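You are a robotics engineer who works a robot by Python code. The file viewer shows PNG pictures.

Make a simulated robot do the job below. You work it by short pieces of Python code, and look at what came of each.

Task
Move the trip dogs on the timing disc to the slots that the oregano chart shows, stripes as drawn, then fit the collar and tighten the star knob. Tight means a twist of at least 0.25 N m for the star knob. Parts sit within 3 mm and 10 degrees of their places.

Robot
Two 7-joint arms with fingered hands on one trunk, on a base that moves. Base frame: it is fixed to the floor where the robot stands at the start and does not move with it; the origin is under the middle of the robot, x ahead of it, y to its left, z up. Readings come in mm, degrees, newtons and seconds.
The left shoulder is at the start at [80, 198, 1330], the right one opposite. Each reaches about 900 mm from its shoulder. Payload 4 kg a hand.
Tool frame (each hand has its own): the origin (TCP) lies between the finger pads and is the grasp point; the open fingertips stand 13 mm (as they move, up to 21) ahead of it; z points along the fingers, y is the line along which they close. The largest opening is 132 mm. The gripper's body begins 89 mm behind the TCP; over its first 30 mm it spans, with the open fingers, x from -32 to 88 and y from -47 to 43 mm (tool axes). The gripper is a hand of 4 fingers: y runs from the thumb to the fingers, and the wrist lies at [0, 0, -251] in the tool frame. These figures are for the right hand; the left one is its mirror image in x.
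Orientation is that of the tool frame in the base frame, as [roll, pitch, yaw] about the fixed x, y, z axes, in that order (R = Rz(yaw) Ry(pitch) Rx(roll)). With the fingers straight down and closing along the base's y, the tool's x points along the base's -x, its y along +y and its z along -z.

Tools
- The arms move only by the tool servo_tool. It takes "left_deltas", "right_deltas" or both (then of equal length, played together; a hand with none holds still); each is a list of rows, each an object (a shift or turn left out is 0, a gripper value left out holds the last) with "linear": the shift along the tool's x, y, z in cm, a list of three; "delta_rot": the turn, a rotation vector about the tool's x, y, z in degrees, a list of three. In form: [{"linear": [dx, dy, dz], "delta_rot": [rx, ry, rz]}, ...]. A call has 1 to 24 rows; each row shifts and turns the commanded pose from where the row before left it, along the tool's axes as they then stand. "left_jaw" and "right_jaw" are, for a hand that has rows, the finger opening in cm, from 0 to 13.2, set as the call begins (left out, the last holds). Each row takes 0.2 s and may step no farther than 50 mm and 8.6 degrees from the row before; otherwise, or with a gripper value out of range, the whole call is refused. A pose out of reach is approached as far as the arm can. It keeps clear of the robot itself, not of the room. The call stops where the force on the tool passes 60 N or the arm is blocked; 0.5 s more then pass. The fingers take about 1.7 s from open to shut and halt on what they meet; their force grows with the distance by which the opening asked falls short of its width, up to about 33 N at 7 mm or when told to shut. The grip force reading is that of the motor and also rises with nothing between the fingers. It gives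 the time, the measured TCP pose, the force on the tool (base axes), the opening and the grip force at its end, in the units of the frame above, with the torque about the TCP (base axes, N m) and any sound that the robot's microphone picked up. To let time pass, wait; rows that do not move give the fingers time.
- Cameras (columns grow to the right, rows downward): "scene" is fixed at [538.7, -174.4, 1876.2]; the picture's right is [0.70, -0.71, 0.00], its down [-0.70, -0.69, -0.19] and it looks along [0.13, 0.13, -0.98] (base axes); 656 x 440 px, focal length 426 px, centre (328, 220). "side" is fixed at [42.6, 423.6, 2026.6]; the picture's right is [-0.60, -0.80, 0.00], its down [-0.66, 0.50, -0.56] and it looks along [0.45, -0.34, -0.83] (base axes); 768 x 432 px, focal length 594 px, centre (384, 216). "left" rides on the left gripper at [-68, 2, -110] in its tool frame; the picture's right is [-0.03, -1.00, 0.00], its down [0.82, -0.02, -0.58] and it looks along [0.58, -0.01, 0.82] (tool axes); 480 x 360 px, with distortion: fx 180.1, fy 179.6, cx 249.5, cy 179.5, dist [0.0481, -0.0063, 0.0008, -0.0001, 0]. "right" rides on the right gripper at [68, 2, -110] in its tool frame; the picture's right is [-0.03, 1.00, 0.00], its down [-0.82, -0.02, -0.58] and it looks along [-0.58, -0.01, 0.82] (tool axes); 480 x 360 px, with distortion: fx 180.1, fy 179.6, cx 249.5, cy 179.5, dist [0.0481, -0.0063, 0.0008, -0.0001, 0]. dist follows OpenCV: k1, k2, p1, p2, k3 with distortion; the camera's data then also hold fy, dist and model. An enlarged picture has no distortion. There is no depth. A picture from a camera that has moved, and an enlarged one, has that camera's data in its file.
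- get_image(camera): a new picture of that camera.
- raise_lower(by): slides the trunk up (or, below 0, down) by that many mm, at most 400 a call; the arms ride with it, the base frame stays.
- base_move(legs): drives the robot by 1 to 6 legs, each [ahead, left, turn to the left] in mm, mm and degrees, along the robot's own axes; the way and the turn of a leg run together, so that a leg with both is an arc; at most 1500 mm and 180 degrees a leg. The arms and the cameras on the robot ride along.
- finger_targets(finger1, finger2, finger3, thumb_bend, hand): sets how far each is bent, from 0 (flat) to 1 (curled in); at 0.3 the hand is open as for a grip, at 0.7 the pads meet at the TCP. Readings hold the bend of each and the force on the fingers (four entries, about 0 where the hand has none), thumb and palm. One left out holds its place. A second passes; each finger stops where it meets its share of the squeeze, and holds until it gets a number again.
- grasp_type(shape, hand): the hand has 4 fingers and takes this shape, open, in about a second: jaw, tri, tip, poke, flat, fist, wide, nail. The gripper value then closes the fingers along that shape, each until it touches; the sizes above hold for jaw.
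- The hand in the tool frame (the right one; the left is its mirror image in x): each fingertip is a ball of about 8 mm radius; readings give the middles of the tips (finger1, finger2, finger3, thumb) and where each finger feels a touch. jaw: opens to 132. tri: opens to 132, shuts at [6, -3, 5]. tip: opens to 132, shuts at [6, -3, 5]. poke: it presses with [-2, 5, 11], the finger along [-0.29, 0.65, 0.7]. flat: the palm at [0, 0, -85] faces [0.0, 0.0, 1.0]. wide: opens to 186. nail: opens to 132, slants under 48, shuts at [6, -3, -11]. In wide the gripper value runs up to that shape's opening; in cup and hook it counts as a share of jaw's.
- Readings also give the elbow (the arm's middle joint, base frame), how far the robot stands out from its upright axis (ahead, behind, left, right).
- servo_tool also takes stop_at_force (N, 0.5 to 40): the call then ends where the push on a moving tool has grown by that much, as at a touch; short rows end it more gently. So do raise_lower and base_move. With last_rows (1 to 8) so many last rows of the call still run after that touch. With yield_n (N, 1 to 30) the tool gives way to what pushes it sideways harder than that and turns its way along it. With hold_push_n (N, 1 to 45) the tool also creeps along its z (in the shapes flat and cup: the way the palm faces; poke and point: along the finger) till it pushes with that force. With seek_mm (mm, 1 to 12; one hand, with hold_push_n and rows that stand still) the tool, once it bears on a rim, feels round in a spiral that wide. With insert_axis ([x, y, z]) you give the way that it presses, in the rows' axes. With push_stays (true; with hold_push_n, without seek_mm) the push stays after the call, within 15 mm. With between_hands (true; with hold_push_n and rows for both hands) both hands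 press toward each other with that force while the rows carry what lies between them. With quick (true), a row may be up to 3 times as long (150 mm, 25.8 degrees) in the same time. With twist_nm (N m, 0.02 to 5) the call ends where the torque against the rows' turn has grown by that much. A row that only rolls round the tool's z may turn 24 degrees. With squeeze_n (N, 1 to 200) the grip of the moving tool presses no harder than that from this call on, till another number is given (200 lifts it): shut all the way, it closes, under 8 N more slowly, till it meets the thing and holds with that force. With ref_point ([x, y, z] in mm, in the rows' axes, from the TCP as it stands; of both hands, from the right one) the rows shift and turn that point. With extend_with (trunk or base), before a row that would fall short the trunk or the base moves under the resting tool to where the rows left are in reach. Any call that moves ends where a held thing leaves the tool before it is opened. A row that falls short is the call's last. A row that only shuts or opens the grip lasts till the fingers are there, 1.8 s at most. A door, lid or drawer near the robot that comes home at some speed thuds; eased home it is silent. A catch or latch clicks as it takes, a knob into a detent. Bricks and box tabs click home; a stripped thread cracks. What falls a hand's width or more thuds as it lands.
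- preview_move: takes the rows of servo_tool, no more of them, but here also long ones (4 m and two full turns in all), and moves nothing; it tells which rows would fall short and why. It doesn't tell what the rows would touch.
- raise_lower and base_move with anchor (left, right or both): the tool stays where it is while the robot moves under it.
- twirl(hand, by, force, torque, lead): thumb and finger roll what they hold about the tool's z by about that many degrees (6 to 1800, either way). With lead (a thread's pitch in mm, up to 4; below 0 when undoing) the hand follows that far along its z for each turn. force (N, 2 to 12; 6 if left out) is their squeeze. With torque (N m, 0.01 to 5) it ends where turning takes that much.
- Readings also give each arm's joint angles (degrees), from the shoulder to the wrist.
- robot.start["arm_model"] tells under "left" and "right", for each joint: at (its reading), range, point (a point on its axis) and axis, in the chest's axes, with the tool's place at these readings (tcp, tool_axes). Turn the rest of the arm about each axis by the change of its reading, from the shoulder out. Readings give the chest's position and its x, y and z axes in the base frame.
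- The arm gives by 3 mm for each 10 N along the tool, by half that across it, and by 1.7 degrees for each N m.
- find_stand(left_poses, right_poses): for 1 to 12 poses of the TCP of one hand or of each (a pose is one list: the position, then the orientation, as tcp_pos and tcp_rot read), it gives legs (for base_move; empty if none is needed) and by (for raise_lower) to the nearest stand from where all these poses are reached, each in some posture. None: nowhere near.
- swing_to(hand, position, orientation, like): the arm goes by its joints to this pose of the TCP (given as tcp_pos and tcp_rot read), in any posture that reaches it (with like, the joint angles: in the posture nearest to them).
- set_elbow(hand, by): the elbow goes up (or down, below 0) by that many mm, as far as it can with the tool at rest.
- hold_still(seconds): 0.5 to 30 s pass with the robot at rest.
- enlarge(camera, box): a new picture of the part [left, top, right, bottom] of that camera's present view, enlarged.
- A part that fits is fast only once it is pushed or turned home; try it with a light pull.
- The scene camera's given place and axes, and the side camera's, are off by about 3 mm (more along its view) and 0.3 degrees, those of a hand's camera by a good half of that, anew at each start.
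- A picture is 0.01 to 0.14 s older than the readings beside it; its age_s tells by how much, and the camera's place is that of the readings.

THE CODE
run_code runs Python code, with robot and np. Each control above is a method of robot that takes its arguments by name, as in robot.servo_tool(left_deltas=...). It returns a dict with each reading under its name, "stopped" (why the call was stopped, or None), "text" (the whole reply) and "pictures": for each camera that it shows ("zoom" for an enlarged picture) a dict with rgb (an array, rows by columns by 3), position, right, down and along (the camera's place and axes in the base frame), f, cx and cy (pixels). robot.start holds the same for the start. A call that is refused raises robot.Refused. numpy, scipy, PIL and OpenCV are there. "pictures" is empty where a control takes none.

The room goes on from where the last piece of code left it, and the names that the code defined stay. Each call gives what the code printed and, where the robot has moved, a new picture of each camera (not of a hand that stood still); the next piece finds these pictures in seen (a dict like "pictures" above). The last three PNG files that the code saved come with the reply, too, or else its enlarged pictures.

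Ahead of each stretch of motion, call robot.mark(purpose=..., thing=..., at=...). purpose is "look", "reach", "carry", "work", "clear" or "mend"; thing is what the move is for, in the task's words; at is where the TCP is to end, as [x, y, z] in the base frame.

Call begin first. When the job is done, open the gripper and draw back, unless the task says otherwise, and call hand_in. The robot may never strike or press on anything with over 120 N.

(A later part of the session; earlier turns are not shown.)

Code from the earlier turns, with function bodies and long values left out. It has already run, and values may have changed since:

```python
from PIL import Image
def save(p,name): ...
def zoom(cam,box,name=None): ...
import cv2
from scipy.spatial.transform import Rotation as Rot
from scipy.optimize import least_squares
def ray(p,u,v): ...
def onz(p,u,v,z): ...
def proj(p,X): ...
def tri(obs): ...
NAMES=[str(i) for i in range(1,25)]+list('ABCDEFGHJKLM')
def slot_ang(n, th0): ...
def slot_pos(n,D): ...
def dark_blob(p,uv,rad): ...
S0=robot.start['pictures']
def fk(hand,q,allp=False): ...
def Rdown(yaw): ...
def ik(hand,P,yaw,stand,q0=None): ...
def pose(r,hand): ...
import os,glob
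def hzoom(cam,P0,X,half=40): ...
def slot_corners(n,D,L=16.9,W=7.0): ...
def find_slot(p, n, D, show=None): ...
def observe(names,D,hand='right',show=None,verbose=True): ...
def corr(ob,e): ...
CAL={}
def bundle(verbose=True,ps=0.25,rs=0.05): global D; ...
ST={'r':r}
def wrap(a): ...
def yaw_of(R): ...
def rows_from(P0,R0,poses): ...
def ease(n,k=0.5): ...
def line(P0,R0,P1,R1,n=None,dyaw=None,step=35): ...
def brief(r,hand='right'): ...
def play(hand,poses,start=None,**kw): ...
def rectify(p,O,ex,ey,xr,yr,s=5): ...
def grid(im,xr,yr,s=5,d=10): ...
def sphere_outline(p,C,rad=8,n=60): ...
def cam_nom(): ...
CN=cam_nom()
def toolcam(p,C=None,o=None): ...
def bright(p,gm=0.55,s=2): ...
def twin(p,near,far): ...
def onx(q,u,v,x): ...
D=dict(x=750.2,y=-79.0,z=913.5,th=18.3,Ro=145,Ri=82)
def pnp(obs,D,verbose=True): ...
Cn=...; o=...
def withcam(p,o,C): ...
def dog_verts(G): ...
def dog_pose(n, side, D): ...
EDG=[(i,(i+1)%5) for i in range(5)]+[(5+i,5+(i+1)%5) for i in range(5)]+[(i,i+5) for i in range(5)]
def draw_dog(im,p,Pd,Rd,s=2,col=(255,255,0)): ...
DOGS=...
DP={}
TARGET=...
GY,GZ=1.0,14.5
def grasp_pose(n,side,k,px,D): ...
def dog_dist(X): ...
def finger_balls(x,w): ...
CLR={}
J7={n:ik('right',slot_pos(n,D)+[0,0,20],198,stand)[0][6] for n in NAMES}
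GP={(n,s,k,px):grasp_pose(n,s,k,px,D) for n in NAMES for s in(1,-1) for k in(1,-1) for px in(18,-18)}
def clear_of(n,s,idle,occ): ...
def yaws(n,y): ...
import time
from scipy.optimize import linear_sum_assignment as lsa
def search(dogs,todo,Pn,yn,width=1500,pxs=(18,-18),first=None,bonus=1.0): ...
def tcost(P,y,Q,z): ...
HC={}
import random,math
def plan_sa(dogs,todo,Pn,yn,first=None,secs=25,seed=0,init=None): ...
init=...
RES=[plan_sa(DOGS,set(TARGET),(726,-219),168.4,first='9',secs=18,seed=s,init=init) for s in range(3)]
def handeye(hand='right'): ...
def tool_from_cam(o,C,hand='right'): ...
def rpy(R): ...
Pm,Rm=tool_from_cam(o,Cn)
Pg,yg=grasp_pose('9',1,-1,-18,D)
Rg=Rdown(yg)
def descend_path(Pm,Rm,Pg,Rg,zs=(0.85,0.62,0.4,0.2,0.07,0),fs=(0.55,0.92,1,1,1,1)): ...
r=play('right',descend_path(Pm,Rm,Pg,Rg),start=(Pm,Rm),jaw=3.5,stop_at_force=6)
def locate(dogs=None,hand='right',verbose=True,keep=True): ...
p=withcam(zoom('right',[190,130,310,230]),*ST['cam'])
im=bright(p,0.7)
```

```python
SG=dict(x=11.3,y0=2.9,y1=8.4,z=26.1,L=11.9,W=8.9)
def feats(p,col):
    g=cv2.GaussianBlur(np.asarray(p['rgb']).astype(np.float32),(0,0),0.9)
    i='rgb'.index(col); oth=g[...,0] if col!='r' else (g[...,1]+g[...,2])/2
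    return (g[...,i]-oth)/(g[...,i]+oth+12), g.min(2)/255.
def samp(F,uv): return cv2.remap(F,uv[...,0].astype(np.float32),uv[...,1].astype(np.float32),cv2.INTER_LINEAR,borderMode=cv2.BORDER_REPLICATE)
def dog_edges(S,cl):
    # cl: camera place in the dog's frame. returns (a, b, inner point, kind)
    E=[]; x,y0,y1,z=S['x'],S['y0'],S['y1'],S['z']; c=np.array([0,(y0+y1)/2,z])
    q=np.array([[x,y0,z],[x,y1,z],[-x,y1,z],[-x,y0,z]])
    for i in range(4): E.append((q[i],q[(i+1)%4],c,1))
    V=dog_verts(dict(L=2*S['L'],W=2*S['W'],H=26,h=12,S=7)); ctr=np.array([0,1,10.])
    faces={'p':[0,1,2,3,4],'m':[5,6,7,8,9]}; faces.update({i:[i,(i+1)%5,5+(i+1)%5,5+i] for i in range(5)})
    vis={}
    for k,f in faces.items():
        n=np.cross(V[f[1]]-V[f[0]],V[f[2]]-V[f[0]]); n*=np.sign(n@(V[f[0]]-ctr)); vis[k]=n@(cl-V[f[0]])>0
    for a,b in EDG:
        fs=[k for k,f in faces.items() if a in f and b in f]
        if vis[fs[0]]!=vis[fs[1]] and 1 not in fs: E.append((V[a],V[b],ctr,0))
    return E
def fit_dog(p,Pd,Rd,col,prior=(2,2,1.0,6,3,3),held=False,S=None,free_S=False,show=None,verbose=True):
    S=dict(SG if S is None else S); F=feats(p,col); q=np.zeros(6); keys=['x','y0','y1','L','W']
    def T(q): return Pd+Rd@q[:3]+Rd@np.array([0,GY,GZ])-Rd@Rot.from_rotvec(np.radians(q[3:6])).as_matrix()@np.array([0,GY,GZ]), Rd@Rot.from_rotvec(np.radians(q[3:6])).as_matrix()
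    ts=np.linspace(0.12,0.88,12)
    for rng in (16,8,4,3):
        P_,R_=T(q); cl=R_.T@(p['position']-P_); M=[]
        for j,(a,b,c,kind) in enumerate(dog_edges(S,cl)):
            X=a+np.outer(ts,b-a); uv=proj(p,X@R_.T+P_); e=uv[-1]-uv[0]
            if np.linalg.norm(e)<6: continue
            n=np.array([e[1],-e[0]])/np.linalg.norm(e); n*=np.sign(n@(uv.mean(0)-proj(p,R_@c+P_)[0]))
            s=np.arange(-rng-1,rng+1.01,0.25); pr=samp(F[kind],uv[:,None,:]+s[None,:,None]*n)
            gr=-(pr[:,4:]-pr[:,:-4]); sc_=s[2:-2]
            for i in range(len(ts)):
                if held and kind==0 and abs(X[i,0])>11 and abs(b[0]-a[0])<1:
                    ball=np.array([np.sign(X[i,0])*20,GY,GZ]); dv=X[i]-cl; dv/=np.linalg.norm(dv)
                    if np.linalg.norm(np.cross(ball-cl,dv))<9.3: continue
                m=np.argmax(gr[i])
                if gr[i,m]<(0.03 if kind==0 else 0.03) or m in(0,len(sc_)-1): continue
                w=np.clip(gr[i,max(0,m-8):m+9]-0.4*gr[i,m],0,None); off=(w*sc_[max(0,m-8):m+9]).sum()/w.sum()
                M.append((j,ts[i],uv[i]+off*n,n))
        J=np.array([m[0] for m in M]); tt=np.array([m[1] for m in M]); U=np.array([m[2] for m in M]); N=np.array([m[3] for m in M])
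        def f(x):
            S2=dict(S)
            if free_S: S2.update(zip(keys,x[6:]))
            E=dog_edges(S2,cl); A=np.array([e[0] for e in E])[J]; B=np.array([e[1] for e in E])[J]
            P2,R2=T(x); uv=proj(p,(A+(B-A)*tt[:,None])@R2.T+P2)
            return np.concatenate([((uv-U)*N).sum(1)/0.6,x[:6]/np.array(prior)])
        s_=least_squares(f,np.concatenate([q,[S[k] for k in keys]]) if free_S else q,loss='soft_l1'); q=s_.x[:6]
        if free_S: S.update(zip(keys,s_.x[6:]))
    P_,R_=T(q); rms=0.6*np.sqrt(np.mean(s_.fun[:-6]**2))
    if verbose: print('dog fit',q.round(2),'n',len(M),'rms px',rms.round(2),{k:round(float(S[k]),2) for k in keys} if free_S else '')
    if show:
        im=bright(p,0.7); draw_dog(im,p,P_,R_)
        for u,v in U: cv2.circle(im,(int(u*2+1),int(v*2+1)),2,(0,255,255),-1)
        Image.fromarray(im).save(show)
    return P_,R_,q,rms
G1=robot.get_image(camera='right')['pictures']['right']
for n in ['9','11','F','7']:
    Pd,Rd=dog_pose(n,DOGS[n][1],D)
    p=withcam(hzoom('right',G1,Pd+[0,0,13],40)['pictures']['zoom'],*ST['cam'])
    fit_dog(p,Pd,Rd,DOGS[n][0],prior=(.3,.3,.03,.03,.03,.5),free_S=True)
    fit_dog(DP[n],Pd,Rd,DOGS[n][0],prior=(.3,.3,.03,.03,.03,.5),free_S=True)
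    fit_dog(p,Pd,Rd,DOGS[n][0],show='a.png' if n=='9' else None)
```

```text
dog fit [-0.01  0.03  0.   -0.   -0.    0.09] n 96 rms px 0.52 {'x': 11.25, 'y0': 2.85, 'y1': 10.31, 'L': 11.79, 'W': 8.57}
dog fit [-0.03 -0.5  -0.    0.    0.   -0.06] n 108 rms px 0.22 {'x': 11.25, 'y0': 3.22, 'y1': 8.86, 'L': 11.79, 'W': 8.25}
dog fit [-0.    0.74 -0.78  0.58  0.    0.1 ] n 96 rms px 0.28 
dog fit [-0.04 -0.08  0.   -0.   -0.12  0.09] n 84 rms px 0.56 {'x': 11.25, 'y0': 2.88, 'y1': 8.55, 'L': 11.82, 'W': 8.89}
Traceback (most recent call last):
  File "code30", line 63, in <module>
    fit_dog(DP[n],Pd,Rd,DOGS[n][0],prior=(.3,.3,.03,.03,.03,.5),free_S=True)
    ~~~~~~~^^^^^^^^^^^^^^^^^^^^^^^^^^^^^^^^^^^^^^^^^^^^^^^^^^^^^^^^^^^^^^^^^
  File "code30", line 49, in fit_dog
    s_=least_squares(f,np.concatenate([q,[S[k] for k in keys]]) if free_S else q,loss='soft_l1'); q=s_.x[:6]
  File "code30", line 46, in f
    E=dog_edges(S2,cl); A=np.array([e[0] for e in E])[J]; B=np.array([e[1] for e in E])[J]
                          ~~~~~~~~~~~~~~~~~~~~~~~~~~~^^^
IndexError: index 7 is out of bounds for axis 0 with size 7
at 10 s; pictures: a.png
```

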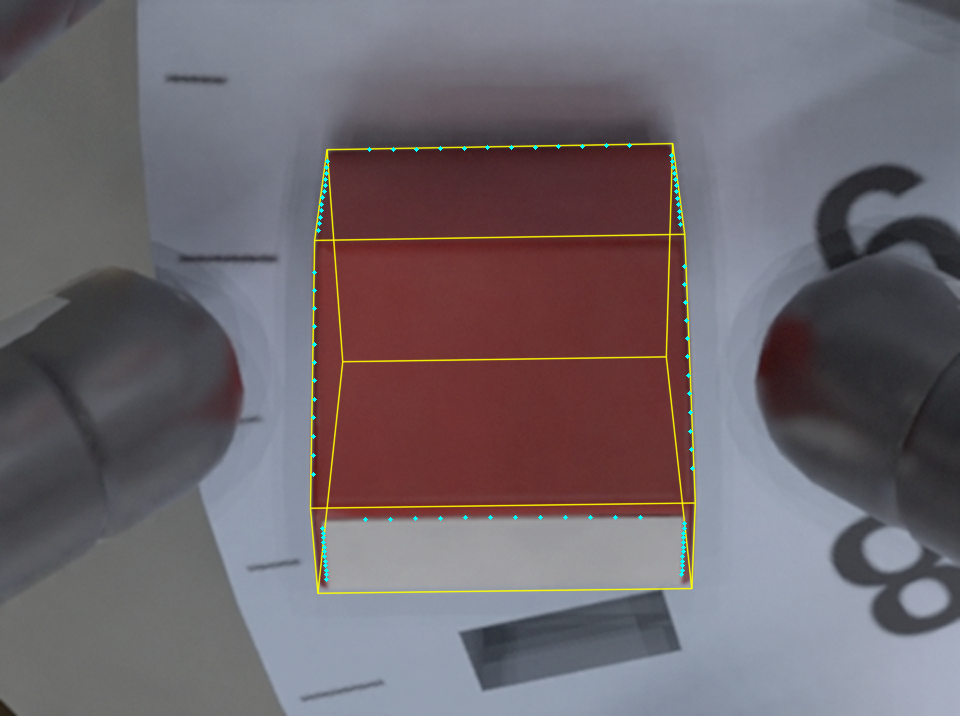

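```python
def dog_edges(S,cl):
    E=[]; x,y0,y1,z=S['x'],S['y0'],S['y1'],S['z']; c=np.array([0,(y0+y1)/2,z])
    q=np.array([[x,y0,z],[x,y1,z],[-x,y1,z],[-x,y0,z]])
    for i in range(4):
        if (i==1 and cl[1]<0) or (i==3 and cl[1]>60): continue
        E.append((q[i],q[(i+1)%4],c,1))
    V=dog_verts(dict(L=24,W=18,H=26,h=12,S=7)); V2=dog_verts(dict(L=2*S['L'],W=2*S['W'],H=26,h=12,S=7)); ctr=np.array([0,1,10.])
    faces={'p':[0,1,2,3,4],'m':[5,6,7,8,9]}; faces.update({i:[i,(i+1)%5,5+(i+1)%5,5+i] for i in range(5)})
    vis={}
    for k,f in faces.items():
        n=np.cross(V[f[1]]-V[f[0]],V[f[2]]-V[f[0]]); n*=np.sign(n@(V[f[0]]-ctr)); vis[k]=n@(cl-V[f[0]])>0
    for a,b in EDG:
        fs=[k for k,f in faces.items() if a in f and b in f]
        if vis[fs[0]]!=vis[fs[1]] and 1 not in fs:
            if abs(V[a,0]-V[b,0])>1 and V[a,2]>1: continue
            if abs(V[a,0]-V[b,0])<1 and 2 in fs and cl[1]>0: continue
            E.append((V2[a],V2[b],ctr,0))
    return E
SG=dict(x=11.25,y0=2.85,y1=8.6,z=26.1,L=11.8,W=8.6)
def dogpic(Pd_tool):
    # sharp picture of the place where the dog is, with the camera given in the tool frame
    oe,Ce=handeye(); P0=withcam(robot.start['pictures']['right'],oe,Ce)
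    return withcam(hzoom('right',P0,Pd_tool,40)['pictures']['zoom'],oe,Ce)
def to_tool(Pm,Rm,P,R): return Rm.T@(P-Pm),Rm.T@R
def calib_S(p,Pd,Rd,col):
    # stripe and outline sizes as they show from this side, with the dog seated in its slot
    global SG
    keep=dict(SG); out={}
    import io,contextlib
    res=fit_dog(p,Pd,Rd,col,prior=(.3,.02,.02,.02,.02,.5),free_S=True,held=True,verbose=True)
    return res
Pdt,Rdt=to_tool(*ST['m'],*dog_pose('9',1,D)); p_before=dogpic(Pdt+Rdt@[0,0,13]); print(Pdt.round(2))
fit_dog(p_before,Pdt,Rdt,'r',prior=(.3,.02,.02,.02,.02,.5),free_S=True,held=True)
fb=fit_dog(p_before,Pdt,Rdt,'r',held=True)
robot.mark(purpose='reach',thing='red trip dog in slot 9',at=Pg.round().tolist())
r=robot.servo_tool(right_deltas=[{}],right_jaw=1.6); ST['r']=r; brief(r)
print({k:v for k,v in r.items() if k.startswith('right') and ('finger' in k or 'bend' in k or 'touch' in k)})
locate()
p_after=dogpic(Pdt+Rdt@[0,0,13]); fa=fit_dog(p_after,Pdt,Rdt,'r',held=True,show='a.png')
```

```text
[-17.08   0.45  19.4 ]
dog fit [-0.   -0.   -0.    0.    0.    0.07] n 42 rms px 0.21 {'x': -385654.78, 'y0': 612495.24, 'y1': 240191.59, 'L': 11.79, 'W': 8.53}
dog fit [-0.01  0.08 -0.   -0.05 -0.    0.08] n 78 rms px 0.22 
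t 11.5 stop None pos [706.2, -218.0, 931.3] rot [-179.9, -0.3, 168.5] F [-0.8, -0.2, 0.1] T [-0.01, -0.02, -0.01] w 18.2 g 14.3
{'right_bend': [0.73, 0.65, 0.65, 0.66], 'right_finger forces': [0.1, 14.3, 14.1, 0.0, 0.0, 0.0], 'right_fingertips': [[17.3, 4.3, -0.7], [-17.8, 17.4, 4.0], [-18.3, -16.7, 3.5], [18.3, -7.4, 1.4]], 'right_touch': [None, [-18.2, 12.1, 4.4], [-17.3, -12.1, 4.5], None]}
pnp ['8', 'A', 'G'] corr [ 0.29  0.31 -0.67  0.02  0.04 -0.03] sd [0.21 0.27 0.11 0.06 0.07 0.05] res 0.1
measured [ 706.25 -217.03  931.94] [-179.78   -0.25  168.4 ]
dog fit [ 0.61 -0.18  1.03  0.09  0.28  0.04] n 78 rms px 0.35
at 12 s; pictures: scene, right, side, a.png
```

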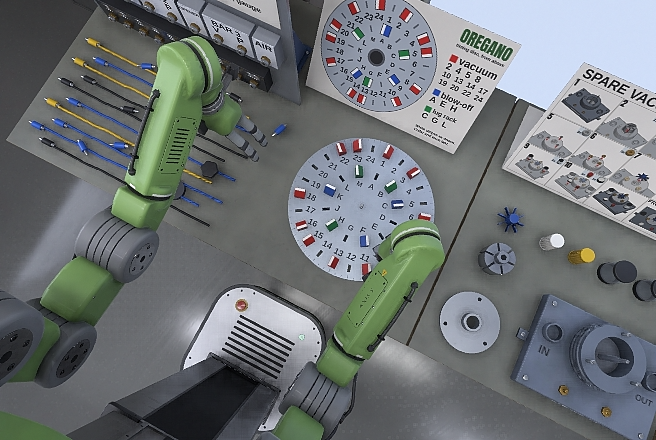

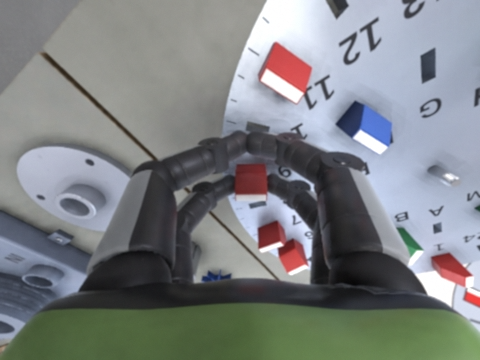

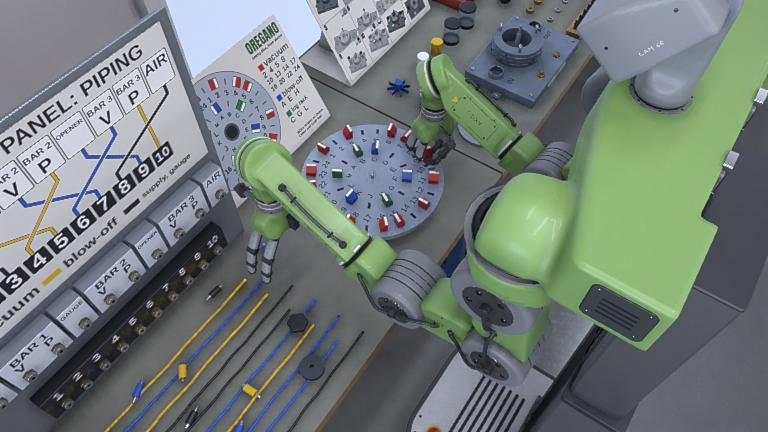

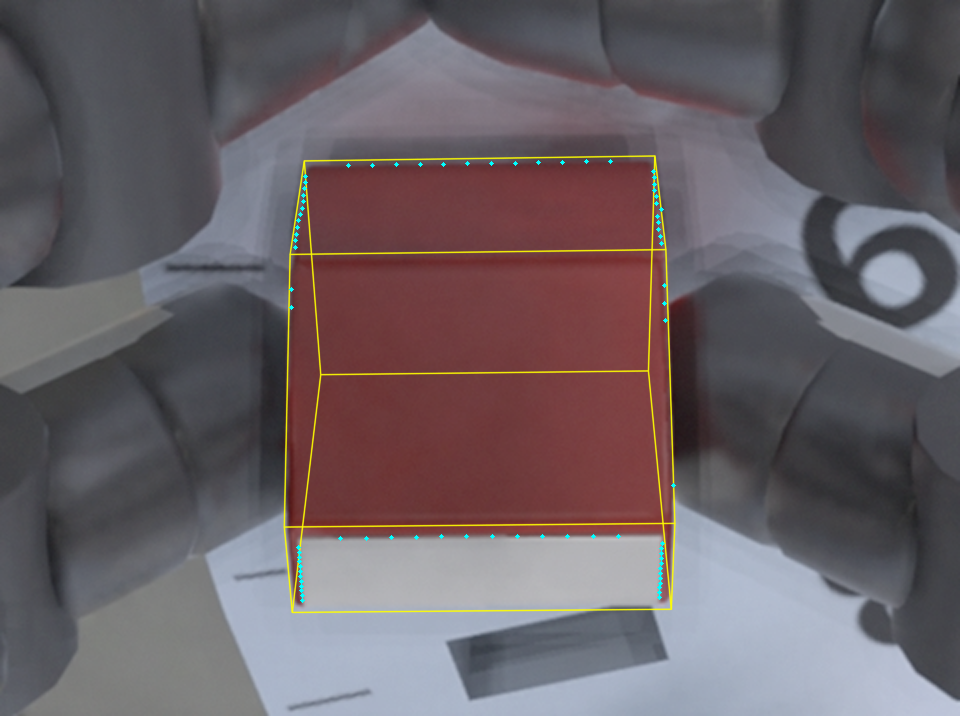

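```python
def tool_for(Pd,Rd,Pdt,Rdt):
    Rt=Rd@Rdt.T; return Pd-Rt@Pdt,Rt
Pm,Rm=ST['m']
Pp,yp=grasp_pose('8',1,-1,-18,D); Rp=Rdown(yp)
up=np.array([0,0,1.])
poses=[(Pm+up*z,Rm) for z in (4,12,22,30)]
poses+=line(Pm+up*32,Rm,Pp+up*30,Rp,n=4)
robot.mark(purpose='carry',thing='red trip dog from slot 9 to slot 8',at=Pp.round().tolist())
r=play('right',poses,start=(Pm,Rm))
print({k:v for k,v in r.items() if k.startswith('right') and ('finger' in k or 'touch' in k)})
del DOGS['9']
locate(); print('aim',(Pp+up*30).round(2),yp)
p_h=dogpic(Pdt+Rdt@[0,0,9]); fh=fit_dog(p_h,Pdt,Rdt,'r',held=True,show='a.png')
u,v=proj(S0['side'],slot_pos('8',D)+up*35)[0]; zoom('side',[int(u-40),int(v-25),int(u+40),int(v+25)],'b.png')
u,v=proj(S0['scene'],slot_pos('8',D)+up*35)[0]; zoom('scene',[int(u-45),int(v-30),int(u+45),int(v+30)],'c.png');
```

```text
t 13.6 stop None pos [745.6, -223.8, 962.5] rot [-179.8, 0.1, -177.1] F [-0.4, 0.1, -0.1] T [0.03, -0.01, 0.01] w 16.0 g 0.1
{'right_finger forces': [0.0, 4.7, 4.6, 0.0, 0.1, 0.1], 'right_fingertips': [[18.6, 16.2, 5.4], [-18.9, 18.7, 6.6], [-17.8, -17.8, 6.5], [18.1, -16.0, 5.1]], 'right_touch': [None, [-18.0, 11.7, 6.9], [-17.3, -11.7, 5.6], None]}
pnp ['8', '9', '10', '24', 'G'] corr [-0.36  0.11 -1.16  0.02 -0.01 -0.06] sd [0.16 0.15 0.12 0.05 0.05 0.03] res 0.4
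measured [ 744.41 -224.3   962.3 ] [-1.7981e+02  1.3000e-01 -1.7718e+02]
aim [ 743.66 -223.89  961.93] -176.6203508210276
dog fit [ 0.41 -0.11 -0.99  1.1   0.82  0.03] n 78 rms px 0.32
at 14 s; pictures: scene, right, side, a.png, b.png, c.png
```

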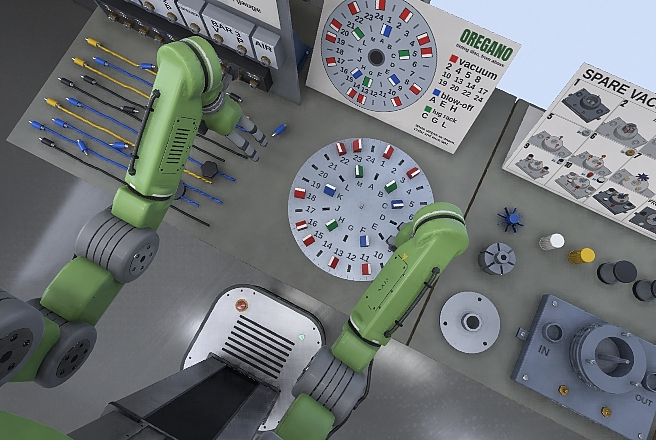

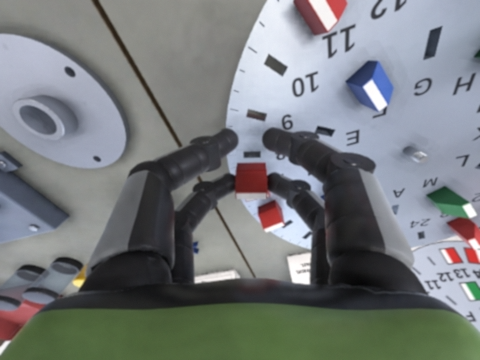

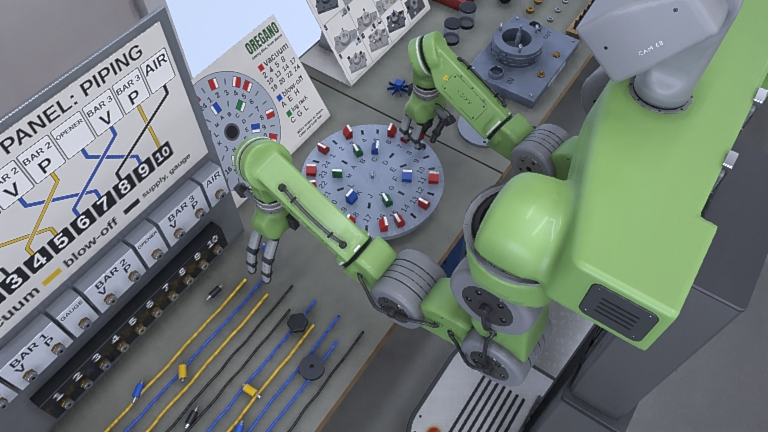

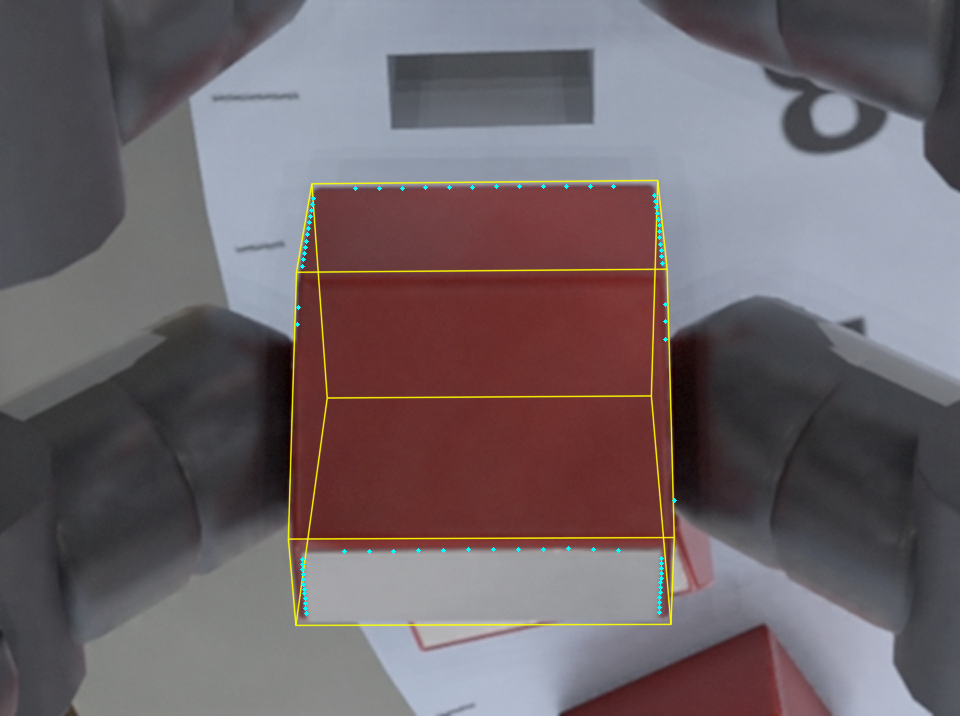

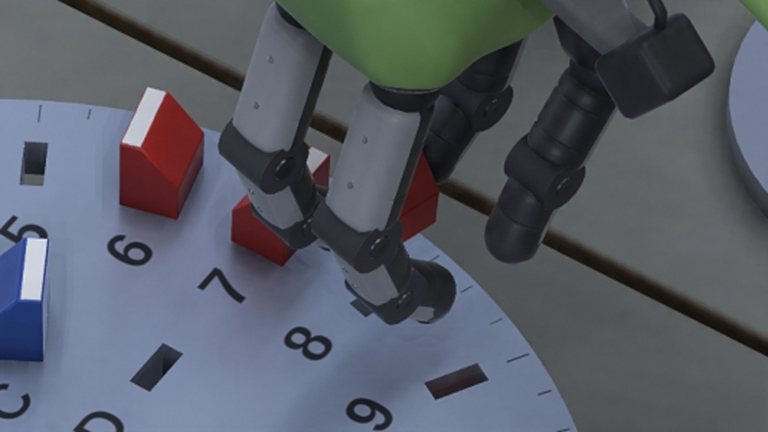

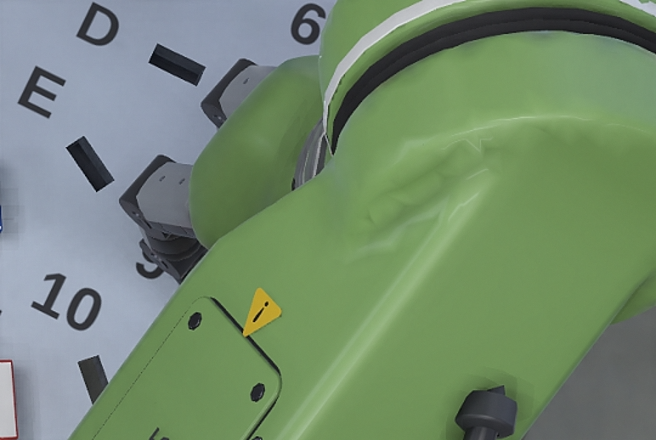

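```python
Pm,Rm=ST['m']
Pt,Rt=tool_for(*dog_pose('8',1,D),fh[0],fh[1]); print(Pt.round(2),rpy(Rt))
robot.mark(purpose='carry',thing='red trip dog into slot 8',at=Pt.round().tolist())
r=play('right',descend_path(Pm,Rm,Pt+up*14,Rt,zs=(0.6,0.2,0),fs=(0.7,1,1)),start=(Pm,Rm),stop_at_force=3)
print(r['right_finger forces'])
locate()
p_h=dogpic(Pdt+Rdt@[0,0,9]); fh=fit_dog(p_h,Pdt,Rdt,'r',held=True,show='a.png')
def dog_err(fh,n,s):
    Pm,Rm=ST['m']; Pw=Pm+Rm@fh[0]; Rw=Rm@fh[1]; Ps,Rs=dog_pose(n,s,D)
    tip=Rs.T@(Pw+Rw@[0,0,-9]-Ps); base=Rs.T@(Pw-Ps); rot=np.degrees(Rot.from_matrix(Rs.T@Rw).as_rotvec())
    print('dog vs slot: base',base.round(2),'tang tip',tip.round(2),'rot',rot.round(2)); return base,tip,rot
dog_err(fh,'8',1);
```

```text
[ 743.91 -223.74  933.27] [-178.94   -1.41 -176.64]
t 14.8 stop None pos [744.5, -224.2, 947.5] rot [-179.5, -1.3, -176.5] F [1.0, 0.5, 0.1] T [0.02, 0.0, -0.04] w 16.6 g 0.2
[0.0, 6.3, 6.3, 0.1, 0.1, 0.1]
pnp ['10', '24', 'G'] corr [-0.23  1.2   0.52  0.01  0.03  0.  ] sd [0.17 0.25 0.28 0.11 0.06 0.03] res 0.3
measured [ 743.4  -223.14  947.08] [-179.38   -1.26 -176.47]
dog fit [ 0.4  -0.16 -0.53  0.35 -0.27  0.15] n 78 rms px 0.39 
dog vs slot: base [-0.58 -0.66 14.33] tang tip [-0.47 -0.75  5.33] rot [-0.61 -0.65  0.29]
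at 15 s; pictures: scene, right, side, a.png
```

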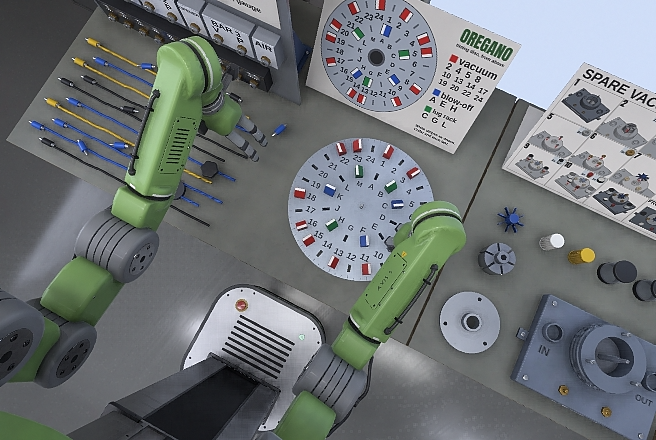

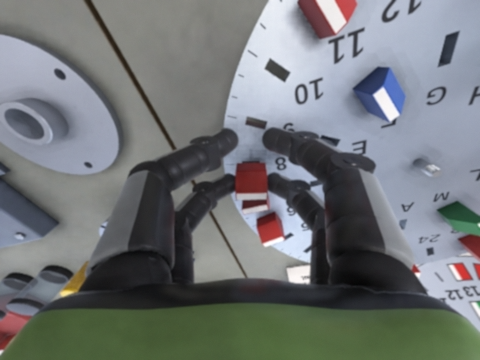

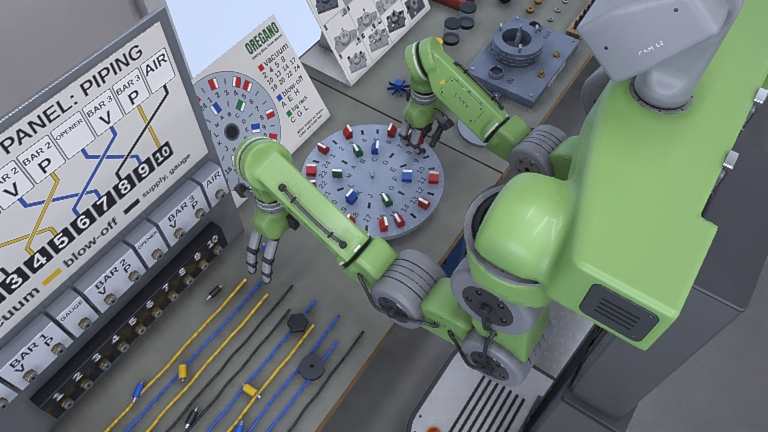

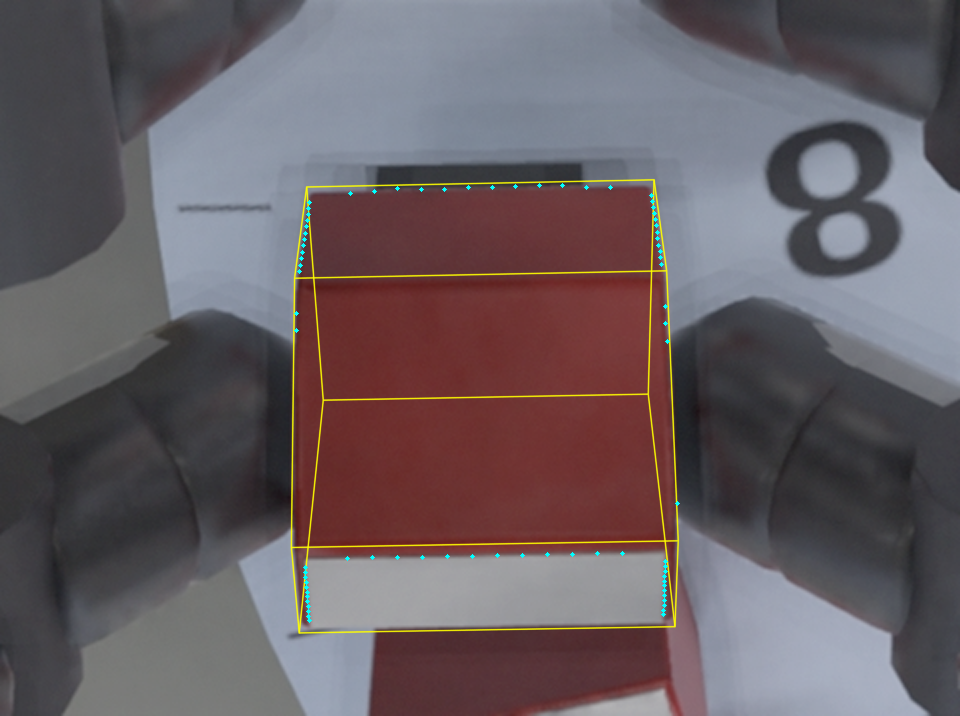

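```python
def insert(n,s,fh,over=2.0,force=3,**kw):
    Pm,Rm=ST['m']; base,tip,rot=dog_err(fh,n,s); Ps,Rs=dog_pose(n,s,D)
    sh=-Rs@np.array([tip[0],tip[1],0]); h=base[2]
    Rn=Rot.from_rotvec([0,0,-np.radians(rot[2])]).as_matrix(); piv=Pm+Rm@fh[0]
    Q=piv+Rn@(Pm-piv)+sh; R2=Rn@Rm
    zs=[z for z in (h-1.5,) ]+list(np.arange(h-5,-over,-4.0))+[-over]
    r=play('right',[(Q+up*(z-h),R2) for z in zs],start=(Pm,Rm),stop_at_force=force,**kw)
    print(r['right_finger forces']); return r
r=insert('8',1,fh)
locate(dogs={**DOGS,'8':0})
p_h=dogpic(Pdt+Rdt@[0,0,9]); fi=fit_dog(p_h,Pdt,Rdt,'r',held=True,show='a.png'); dog_err(fi,'8',1);
```

```text
dog vs slot: base [-0.58 -0.66 14.33] tang tip [-0.47 -0.75  5.33] rot [-0.61 -0.65  0.29]
t 16.5 stop stopped in row 5 (right hand): the force on the tool changed by as much as was asked; the commanded pose now lies on the row's line, as far along as the tool got pos [744.7, -223.8, 933.7] rot [-179.5, -1.3, -176.5] F [-0.6, 0.4, 1.2] T [-0.03, -0.02, -0.02] w 15.8 g 0.0
[0.1, 9.3, 9.2, 0.1, 0.0, 0.1]
pnp ['10', '24', 'A'] corr [ 0.19  0.81  0.47  0.02 -0.01  0.13] sd [0.24 0.2  0.38 0.1  0.1  0.03] res 0.7
measured [ 744.8  -223.78  933.12] [-179.35   -1.27 -176.45]
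dog fit [ 0.45 -0.41 -0.3  -0.06  0.75  0.23] n 78 rms px 0.35 
dog vs slot: base [-0.05  0.36  0.61] tang tip [-0.1   0.2  -8.39] rot [-1.03  0.33  0.37]
at 17 s; pictures: scene, right, side, a.png
```

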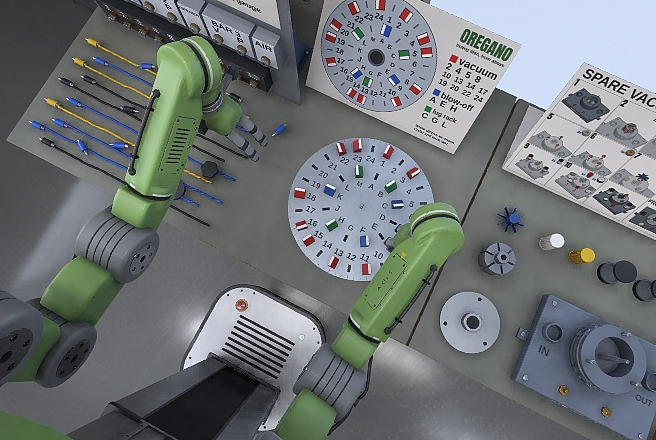

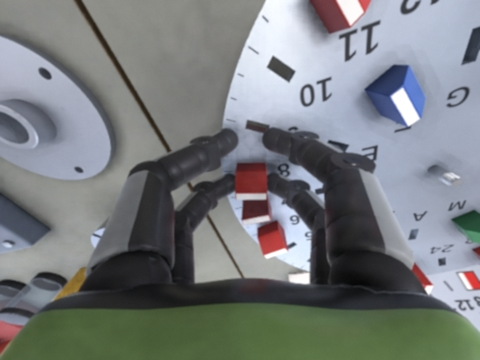

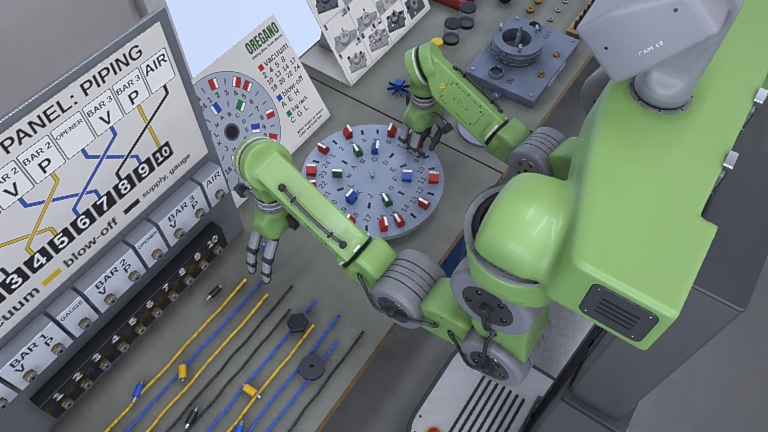

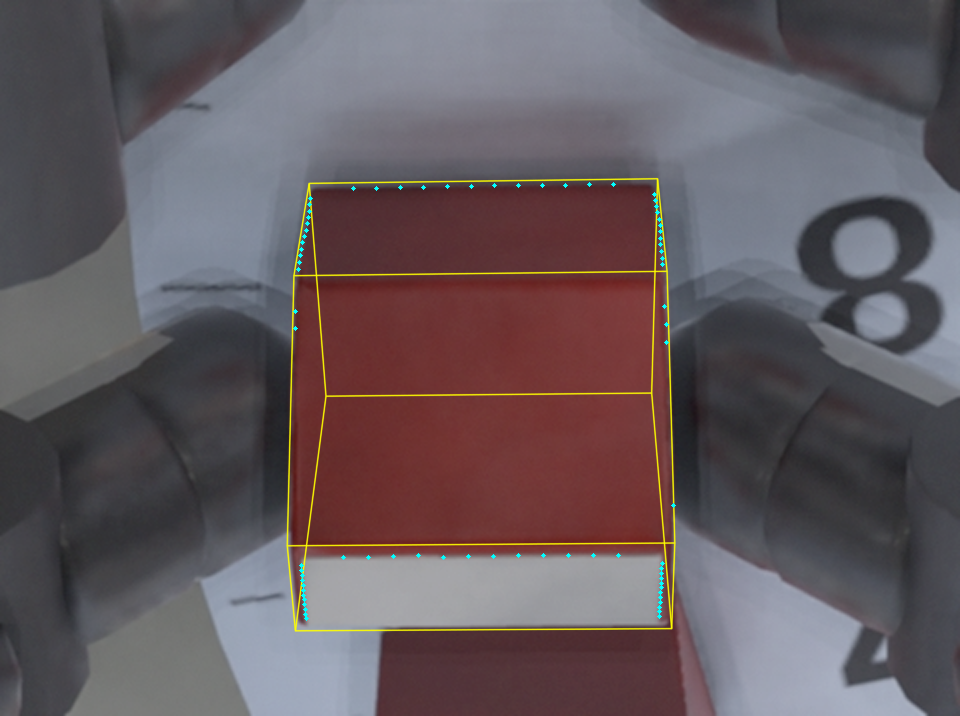

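```python
DOGS['8']=('r',1); TODO=set(TARGET)-{'8'}
Pn=tuple(ST['m'][0][:2].tolist())
inits=[[(h[0],h[2]) for h in x[1][1:]] for x in RES]
R2=[]
for s,ini in enumerate(inits[:2]+[init[1:]]):
    R2.append(plan_sa(DOGS,TODO,Pn,183.4,secs=30,seed=10+s,init=ini))
R2.sort(); print([round(float(x[0]),1) for x in R2])
for h in R2[0][1]: print(h)
```

```text
Traceback (most recent call last):
  File "code35", line 7, in <module>
    R2.append(plan_sa(DOGS,TODO,Pn,183.4,secs=30,seed=10+s,init=ini))
              ~~~~~~~^^^^^^^^^^^^^^^^^^^^^^^^^^^^^^^^^^^^^^^^^^^^^^^
  File "code28", line 37, in plan_sa
    seq=list(init); cur=ev(seq); best=(cur,list(seq)); t0=time.time(); n=len(seq)
                        ~~^^^^^
  File "code28", line 29, in ev
    for k,px,idle,P1,ya,P2,yb,c in VAR[(src,dst)]:
                                   ~~~^^^^^^^^^^^
KeyError: ('6', '8')
at 17 s; pictures: none, as the robot has not moved
```

```python
inits=[i for i in inits if all(d!='8' for s,d in i)]+[init[1:]]
R2=[]
for s in range(4):
    R2.append(plan_sa(DOGS,TODO,Pn,183.4,secs=25,seed=10+s,init=inits[s%len(inits)]))
R2.sort(); print([round(float(x[0]),1) for x in R2])
for h in R2[0][1]: print(h)
```

```text
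[85.4, 103.1, 105.9, 108.4]
('H', -1, 'G', 1, -1, -18, 258.4, 108.4, 2.7, 3.1)
('18', -1, '4', 1, -1, -18, 213.4, 243.4, 9, 7.7)
('16', 1, '17', 1, 1, 18, 243.4, 228.4, 9, 9)
('K', -1, 'H', -1, -1, 18, 198.4, 258.4, 9, 2.7)
('15', -1, '14', -1, -1, 18, 258.4, 273.4, 2.7, 9)
('13', -1, '20', 1, -1, -18, 288.4, 363.4, 3.1, 9)
('22', 1, '19', 1, -1, 18, 333.4, 378.4, 9, 9)
('M', 1, 'L', 1, -1, -18, 318.4, 348.4, 3.1, 9)
('23', -1, '22', -1, 1, 18, 318.4, 333.4, 9, 7.7)
('6', 1, '13', 1, -1, 18, 213.4, 108.4, 9, 2.7)
('F', 1, 'A', 1, -1, 18, 138.4, 288.4, 2.7, 2.7)
('1', 1, '24', 1, -1, -18, 288.4, 303.4, 2.7, 9)
('3', -1, '2', -1, 1, 18, 258.4, 273.4, 3.1, 7.7)
('11', 1, '5', -1, 1, -18, 318.4, 228.4, 9, 2.7)
('C', -1, 'E', -1, 1, -18, 228.4, 168.4, 2.7, 9)
('7', -1, '10', -1, 1, 18, 198.4, 153.4, 9, 9)
at 17 s; pictures: none, as the robot has not moved
```

```python
IDX={n:i for i,n in enumerate(NAMES)}
def plan_beam(dogs,todo,Pn,yn,width=3000,verbose=True):
    # exact dead-end test by memoised search over (moved sources, filled targets)
    srcs=[n for n in dogs if not(n in TARGET and n not in todo)]; dsts=sorted(todo,key=IDX.get)
    fixed={n:v[1] for n,v in dogs.items() if n not in srcs}
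    def tc(P,y,Q,z):
        d=math.hypot(P[0]-Q[0],P[1]-Q[1])/100; a=abs(y-z)/45; return max(d,a)+0.5*(d+a)
    def masks(n,s,idle,lim,skip):
        ms=sum(1<<i for i,m in enumerate(srcs) if m!=skip and CLR[(n,s,idle)].get((m,dogs[m][1]),9)<lim)
        md=sum(1<<j for j,m in enumerate(dsts) if CLR[(n,s,idle)].get((m,TARGET[m][1]),9)<lim)
        return ms,md,clear_of(n,s,idle,fixed)<lim
    MV=[]
    for i,src in enumerate(srcs):
        col,s=dogs[src]
        for j,dst in enumerate(dsts):
            if TARGET[dst][0]!=col: continue
            s2=TARGET[dst][1]
            for idle in(1,-1):
                a=masks(src,s,idle,2,src); b=masks(dst,s2,idle,2,src)
                if a[2] or b[2]: continue
                ms=a[0]|b[0]|((1<<srcs.index(dst)) if dst in srcs and dst!=src else 0); md=a[1]|b[1]|(1<<j)
                V=[]
                for k in(1,-1):
                    px=-18*idle*k; P1,y1=GP[(src,s,k,px)]; P2,y2=GP[(dst,s2,k,px)]
                    for ya in yaws(src,y1):
                        for yb in yaws(dst,y2):
                            if abs(ya-yb)<=181: V.append((k,px,tuple(P1[:2].tolist()),round(float(ya),1),tuple(P2[:2].tolist()),round(float(yb),1),tc(P1,ya,P2,yb)))
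                if V: MV.append((i,j,ms,md,V,col,min(v[6] for v in V)))
    n=len(srcs); full=(1<<n)-1; HM={}
    inner=[m for m in MV if m[5]!='r']; imask=sum(1<<i for i,m in enumerate(srcs) if dogs[m][0]!='r'); IM={}
    def inner_ok(S,T):
        key=(S&imask,T)
        if S&imask==0: return True
        if key not in IM: IM[key]=any(S>>m[0]&1 and not(m[2]&S&imask) and not(m[3]&T) and inner_ok(S&~(1<<m[0]),T|1<<m[1]) for m in inner)
        return IM[key]
    def h(S,T):
        if (S,T) in HM: return HM[(S,T)]
        v=0
        if not inner_ok(S,T): v=1e3
        elif S:
            M=np.full((n,n),1e3)
            for i,j,ms,md,V,col,c in MV:
                if S>>i&1 and not(md&T) and c<M[i,j]: M[i,j]=c
            M=M[[i for i in range(n) if S>>i&1]][:,[j for j in range(n) if not T>>j&1]]; a,b=lsa(M); v=M[a,b].sum()+0.7*bin(S&imask).count('1')
        HM[(S,T)]=v; return v
    beam=[(0.,full,0,Pn,yn,())]
    for step in range(n):
        nxt={}
        for cost,S,T,Pc,yc,hist in beam:
            for i,j,ms,md,V,col,_ in MV:
                if not S>>i&1 or ms&S or md&T: continue
                for k,px,P1,ya,P2,yb,c in V:
                    ca=tc(Pc,yc,P1,ya)
                    if ca>6 and step<n-4: continue
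                    key=(S&~(1<<i),T|1<<j,j,yb,px); tot=cost+ca+c
                    if key not in nxt or nxt[key][0]>tot: nxt[key]=(tot,key[0],key[1],P2,yb,hist+((srcs[i],dogs[srcs[i]][1],dsts[j],TARGET[dsts[j]][1],k,px,ya,yb),))
        beam=[b for b in sorted(nxt.values(),key=lambda b:b[0]+h(b[1],b[2]))[:width] if h(b[1],b[2])<999]
        if not beam: print('dead',step); return None
    return beam[0][0],beam[0][5]
t0=time.time(); PL=plan_beam(DOGS,TODO,Pn,183.4,width=700); print(time.time()-t0)
if PL:
    print(PL[0])
    for h in PL[1]: print(h)
```

```text
dead 0
0.024800539016723633
at 17 s; pictures: none, as the robot has not moved
```

```python
print(ST['r']['right_joint angles'],J7['8'])
Pm,Rm=ST['m']
for n,y in (('B',78.4),('C',408.4),('18',393.4),('H',78.4),('20',400)):
    Pq=slot_pos(n,D)+up*30
    rows=rows_from(Pm,Rm,line(Pm+up*40,Rm,Pq,Rdown(y),n=6,dyaw=y-183.5))
    pv=robot.preview_move(right_deltas=rows); print(n,y,pv['text'][:400])
def yaws(n,y):
    return [y+360*j for j in(-2,-1,0,1,2) if abs(J7[n]+190-(y+360*j))<162]
t0=time.time(); PL=plan_beam(DOGS,TODO,Pn,183.4,width=700); print(time.time()-t0)
if PL:
    print(PL[0])
    for h in PL[1]: print(h)
```

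```text
[8.6, -15.2, 61.2, 61.0, 126.6, 138.6, 42.8] 32.26745475739631
B 78.4 every row is in reach
right fingertips at the last pose, as now bent (base frame): [[852.0, -81.0, 936.0], [846.0, -116.0, 937.0], [813.0, -109.0, 936.0], [821.0, -74.0, 936.0]]
C 408.4 every row is in reach
right fingertips at the last pose, as now bent (base frame): [[838.0, -131.0, 937.0], [815.0, -158.0, 937.0], [789.0, -136.0, 936.0], [814.0, -109.0, 937.0]]
18 393.4 every row is in reach
right fingertips at the last pose, as now bent (base frame): [[697.0, 39.0, 936.0], [668.0, 18.0, 936.0], [649.0, 47.0, 935.0], [680.0, 66.0, 936.0]]
H 78.4 every row is in reach
right fingertips at the last pose, as now bent (base frame): [[692.0, -48.0, 936.0], [685.0, -83.0, 936.0], [652.0, -76.0, 935.0], [660.0, -41.0, 936.0]]
20 400 every row is in reach
right fingertips at the last pose, as now bent (base frame): [[769.0, 65.0, 936.0], [742.0, 41.0, 936.0], [720.0, 67.0, 935.0], [748.0, 90.0, 936.0]]
4.5120251178741455
85.27792435395372
('H', -1, 'G', 1, -1, -18, 258.4, 108.4)
('22', 1, '20', 1, 1, -18, 153.4, 183.4)
('18', -1, '19', 1, -1, 18, 213.4, 378.4)
('M', 1, 'L', 1, -1, -18, 318.4, 348.4)
('23', -1, '22', -1, 1, 18, 318.4, 333.4)
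('16', 1, '17', 1, 1, 18, 243.4, 228.4)
('15', -1, '14', -1, -1, 18, 258.4, 273.4)
('13', -1, '4', 1, -1, -18, 288.4, 243.4)
('6', 1, '13', 1, -1, 18, 213.4, 108.4)
('F', 1, 'H', -1, -1, 18, 138.4, 258.4)
('11', 1, '5', -1, 1, -18, 318.4, 228.4)
('C', -1, 'E', -1, 1, -18, 228.4, 168.4)
('7', -1, '10', -1, 1, 18, 198.4, 153.4)
('B', 1, 'C', -1, 1, -18, 78.4, 228.4)
('K', -1, 'A', 1, -1, -18, 198.4, 288.4)
('1', 1, '24', 1, -1, -18, 288.4, 303.4)
('3', -1, '2', -1, 1, 18, 258.4, 273.4)
at 17 s; pictures: scene, side
```

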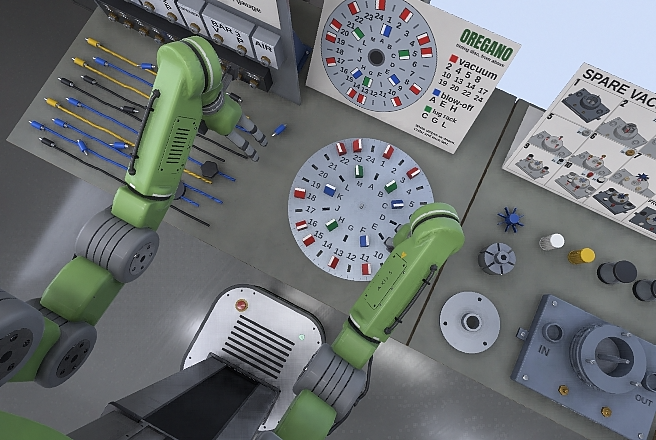

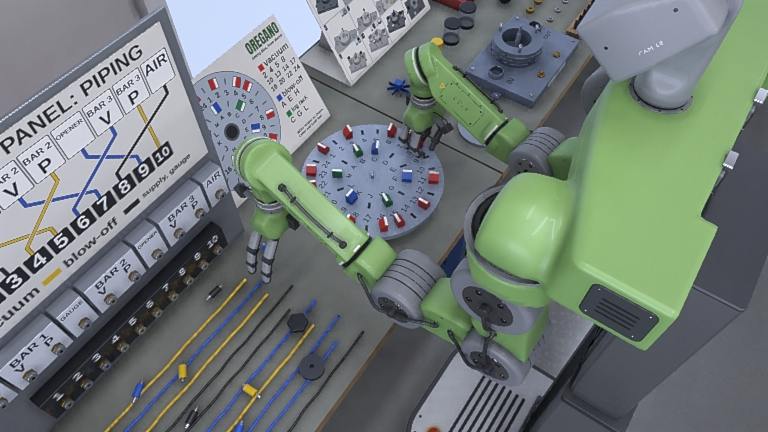

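```python
t0=time.time(); PL=plan_beam(DOGS,TODO,Pn,183.4,width=12000); print(time.time()-t0)
print(PL[0])
def check(plan,dogs):
    occ={n:v[1] for n,v in dogs.items()}
    for src,s,dst,s2,k,px,ya,yb in plan:
        del occ[src]; idle=-int(np.sign(px*k)); print((src,s,dst,s2,k,px,ya,yb),clear_of(src,s,idle,occ),clear_of(dst,s2,idle,occ),dst in occ); occ[dst]=s2
    print(occ=={n:v[1] for n,v in TARGET.items()})
check(PL[1],DOGS)
```

```text
35.31367325782776
82.7063908448305
('13', -1, '20', 1, 1, -18, 108.4, 183.4) 9 9 False
('18', -1, '4', 1, -1, -18, 213.4, 243.4) 9 7.7 False
('6', 1, '13', 1, -1, 18, 213.4, 108.4) 9 9 False
('22', 1, '19', 1, 1, -18, 153.4, 198.4) 9 3.1 False
('16', 1, '17', 1, 1, 18, 243.4, 228.4) 9 9 False
('H', -1, 'G', 1, -1, -18, 258.4, 108.4) 2.7 2.7 False
('F', 1, 'H', -1, -1, 18, 138.4, 258.4) 2.7 2.7 False
('15', -1, '14', -1, -1, 18, 258.4, 273.4) 2.7 9 False
('11', 1, '5', -1, 1, -18, 318.4, 228.4) 9 2.7 False
('C', -1, 'E', -1, 1, -18, 228.4, 168.4) 2.7 9 False
('M', 1, 'L', 1, 1, 18, 138.4, 168.4) 3.1 9 False
('23', -1, '22', -1, -1, 18, 138.4, 153.4) 9 9 False
('1', 1, '24', 1, 1, -18, 108.4, 123.4) 9 9 False
('B', 1, 'C', -1, 1, -18, 78.4, 228.4) 3.1 2.7 False
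('7', -1, '10', -1, 1, 18, 198.4, 153.4) 9 9 False
('K', -1, 'A', 1, -1, -18, 198.4, 288.4) 3.1 9 False
('3', -1, '2', -1, 1, 18, 258.4, 273.4) 9 7.7 False
True
at 17 s; pictures: none, as the robot has not moved
```

```python
pch=zoom('scene',[316,0,446,115])
pts={'24':(328,17),'2':(425,55),'4':(487,141),'5':(498,192),'8':(459,326),'10':(387,373),'13':(261,363),'14':(223,340),'17':(148,227),'19':(148,135),'20':(165,92),'22':(233,28)}
pch=zoom('scene',[315,0,445,120])
src=np.array(list(pts.values()),float)
dst=np.array([[450+350*np.sin(np.radians(15*(int(n)-1))),450-350*np.cos(np.radians(15*(int(n)-1)))] for n in pts])
Hh,_=cv2.findHomography(src,dst); im=cv2.warpPerspective(np.asarray(pch['rgb']).astype(np.uint8),Hh,(900,900),flags=cv2.INTER_CUBIC)
for n,(c,s) in TARGET.items():
    a=15*(int(n)-1) if n.isdigit() else 30*'ABCDEFGHJKLM'.index(n); R_=350 if n.isdigit() else 198
    a=np.radians(a); ctr=np.array([450+R_*np.sin(a),450-R_*np.cos(a)]); ccw=np.array([-np.cos(a),-np.sin(a)])
    cv2.circle(im,tuple((ctr+s*ccw*44).astype(int)),5,(255,0,255),-1)
Image.fromarray(im).save('a.png')
```

```text
at 17 s; pictures: a.png
```

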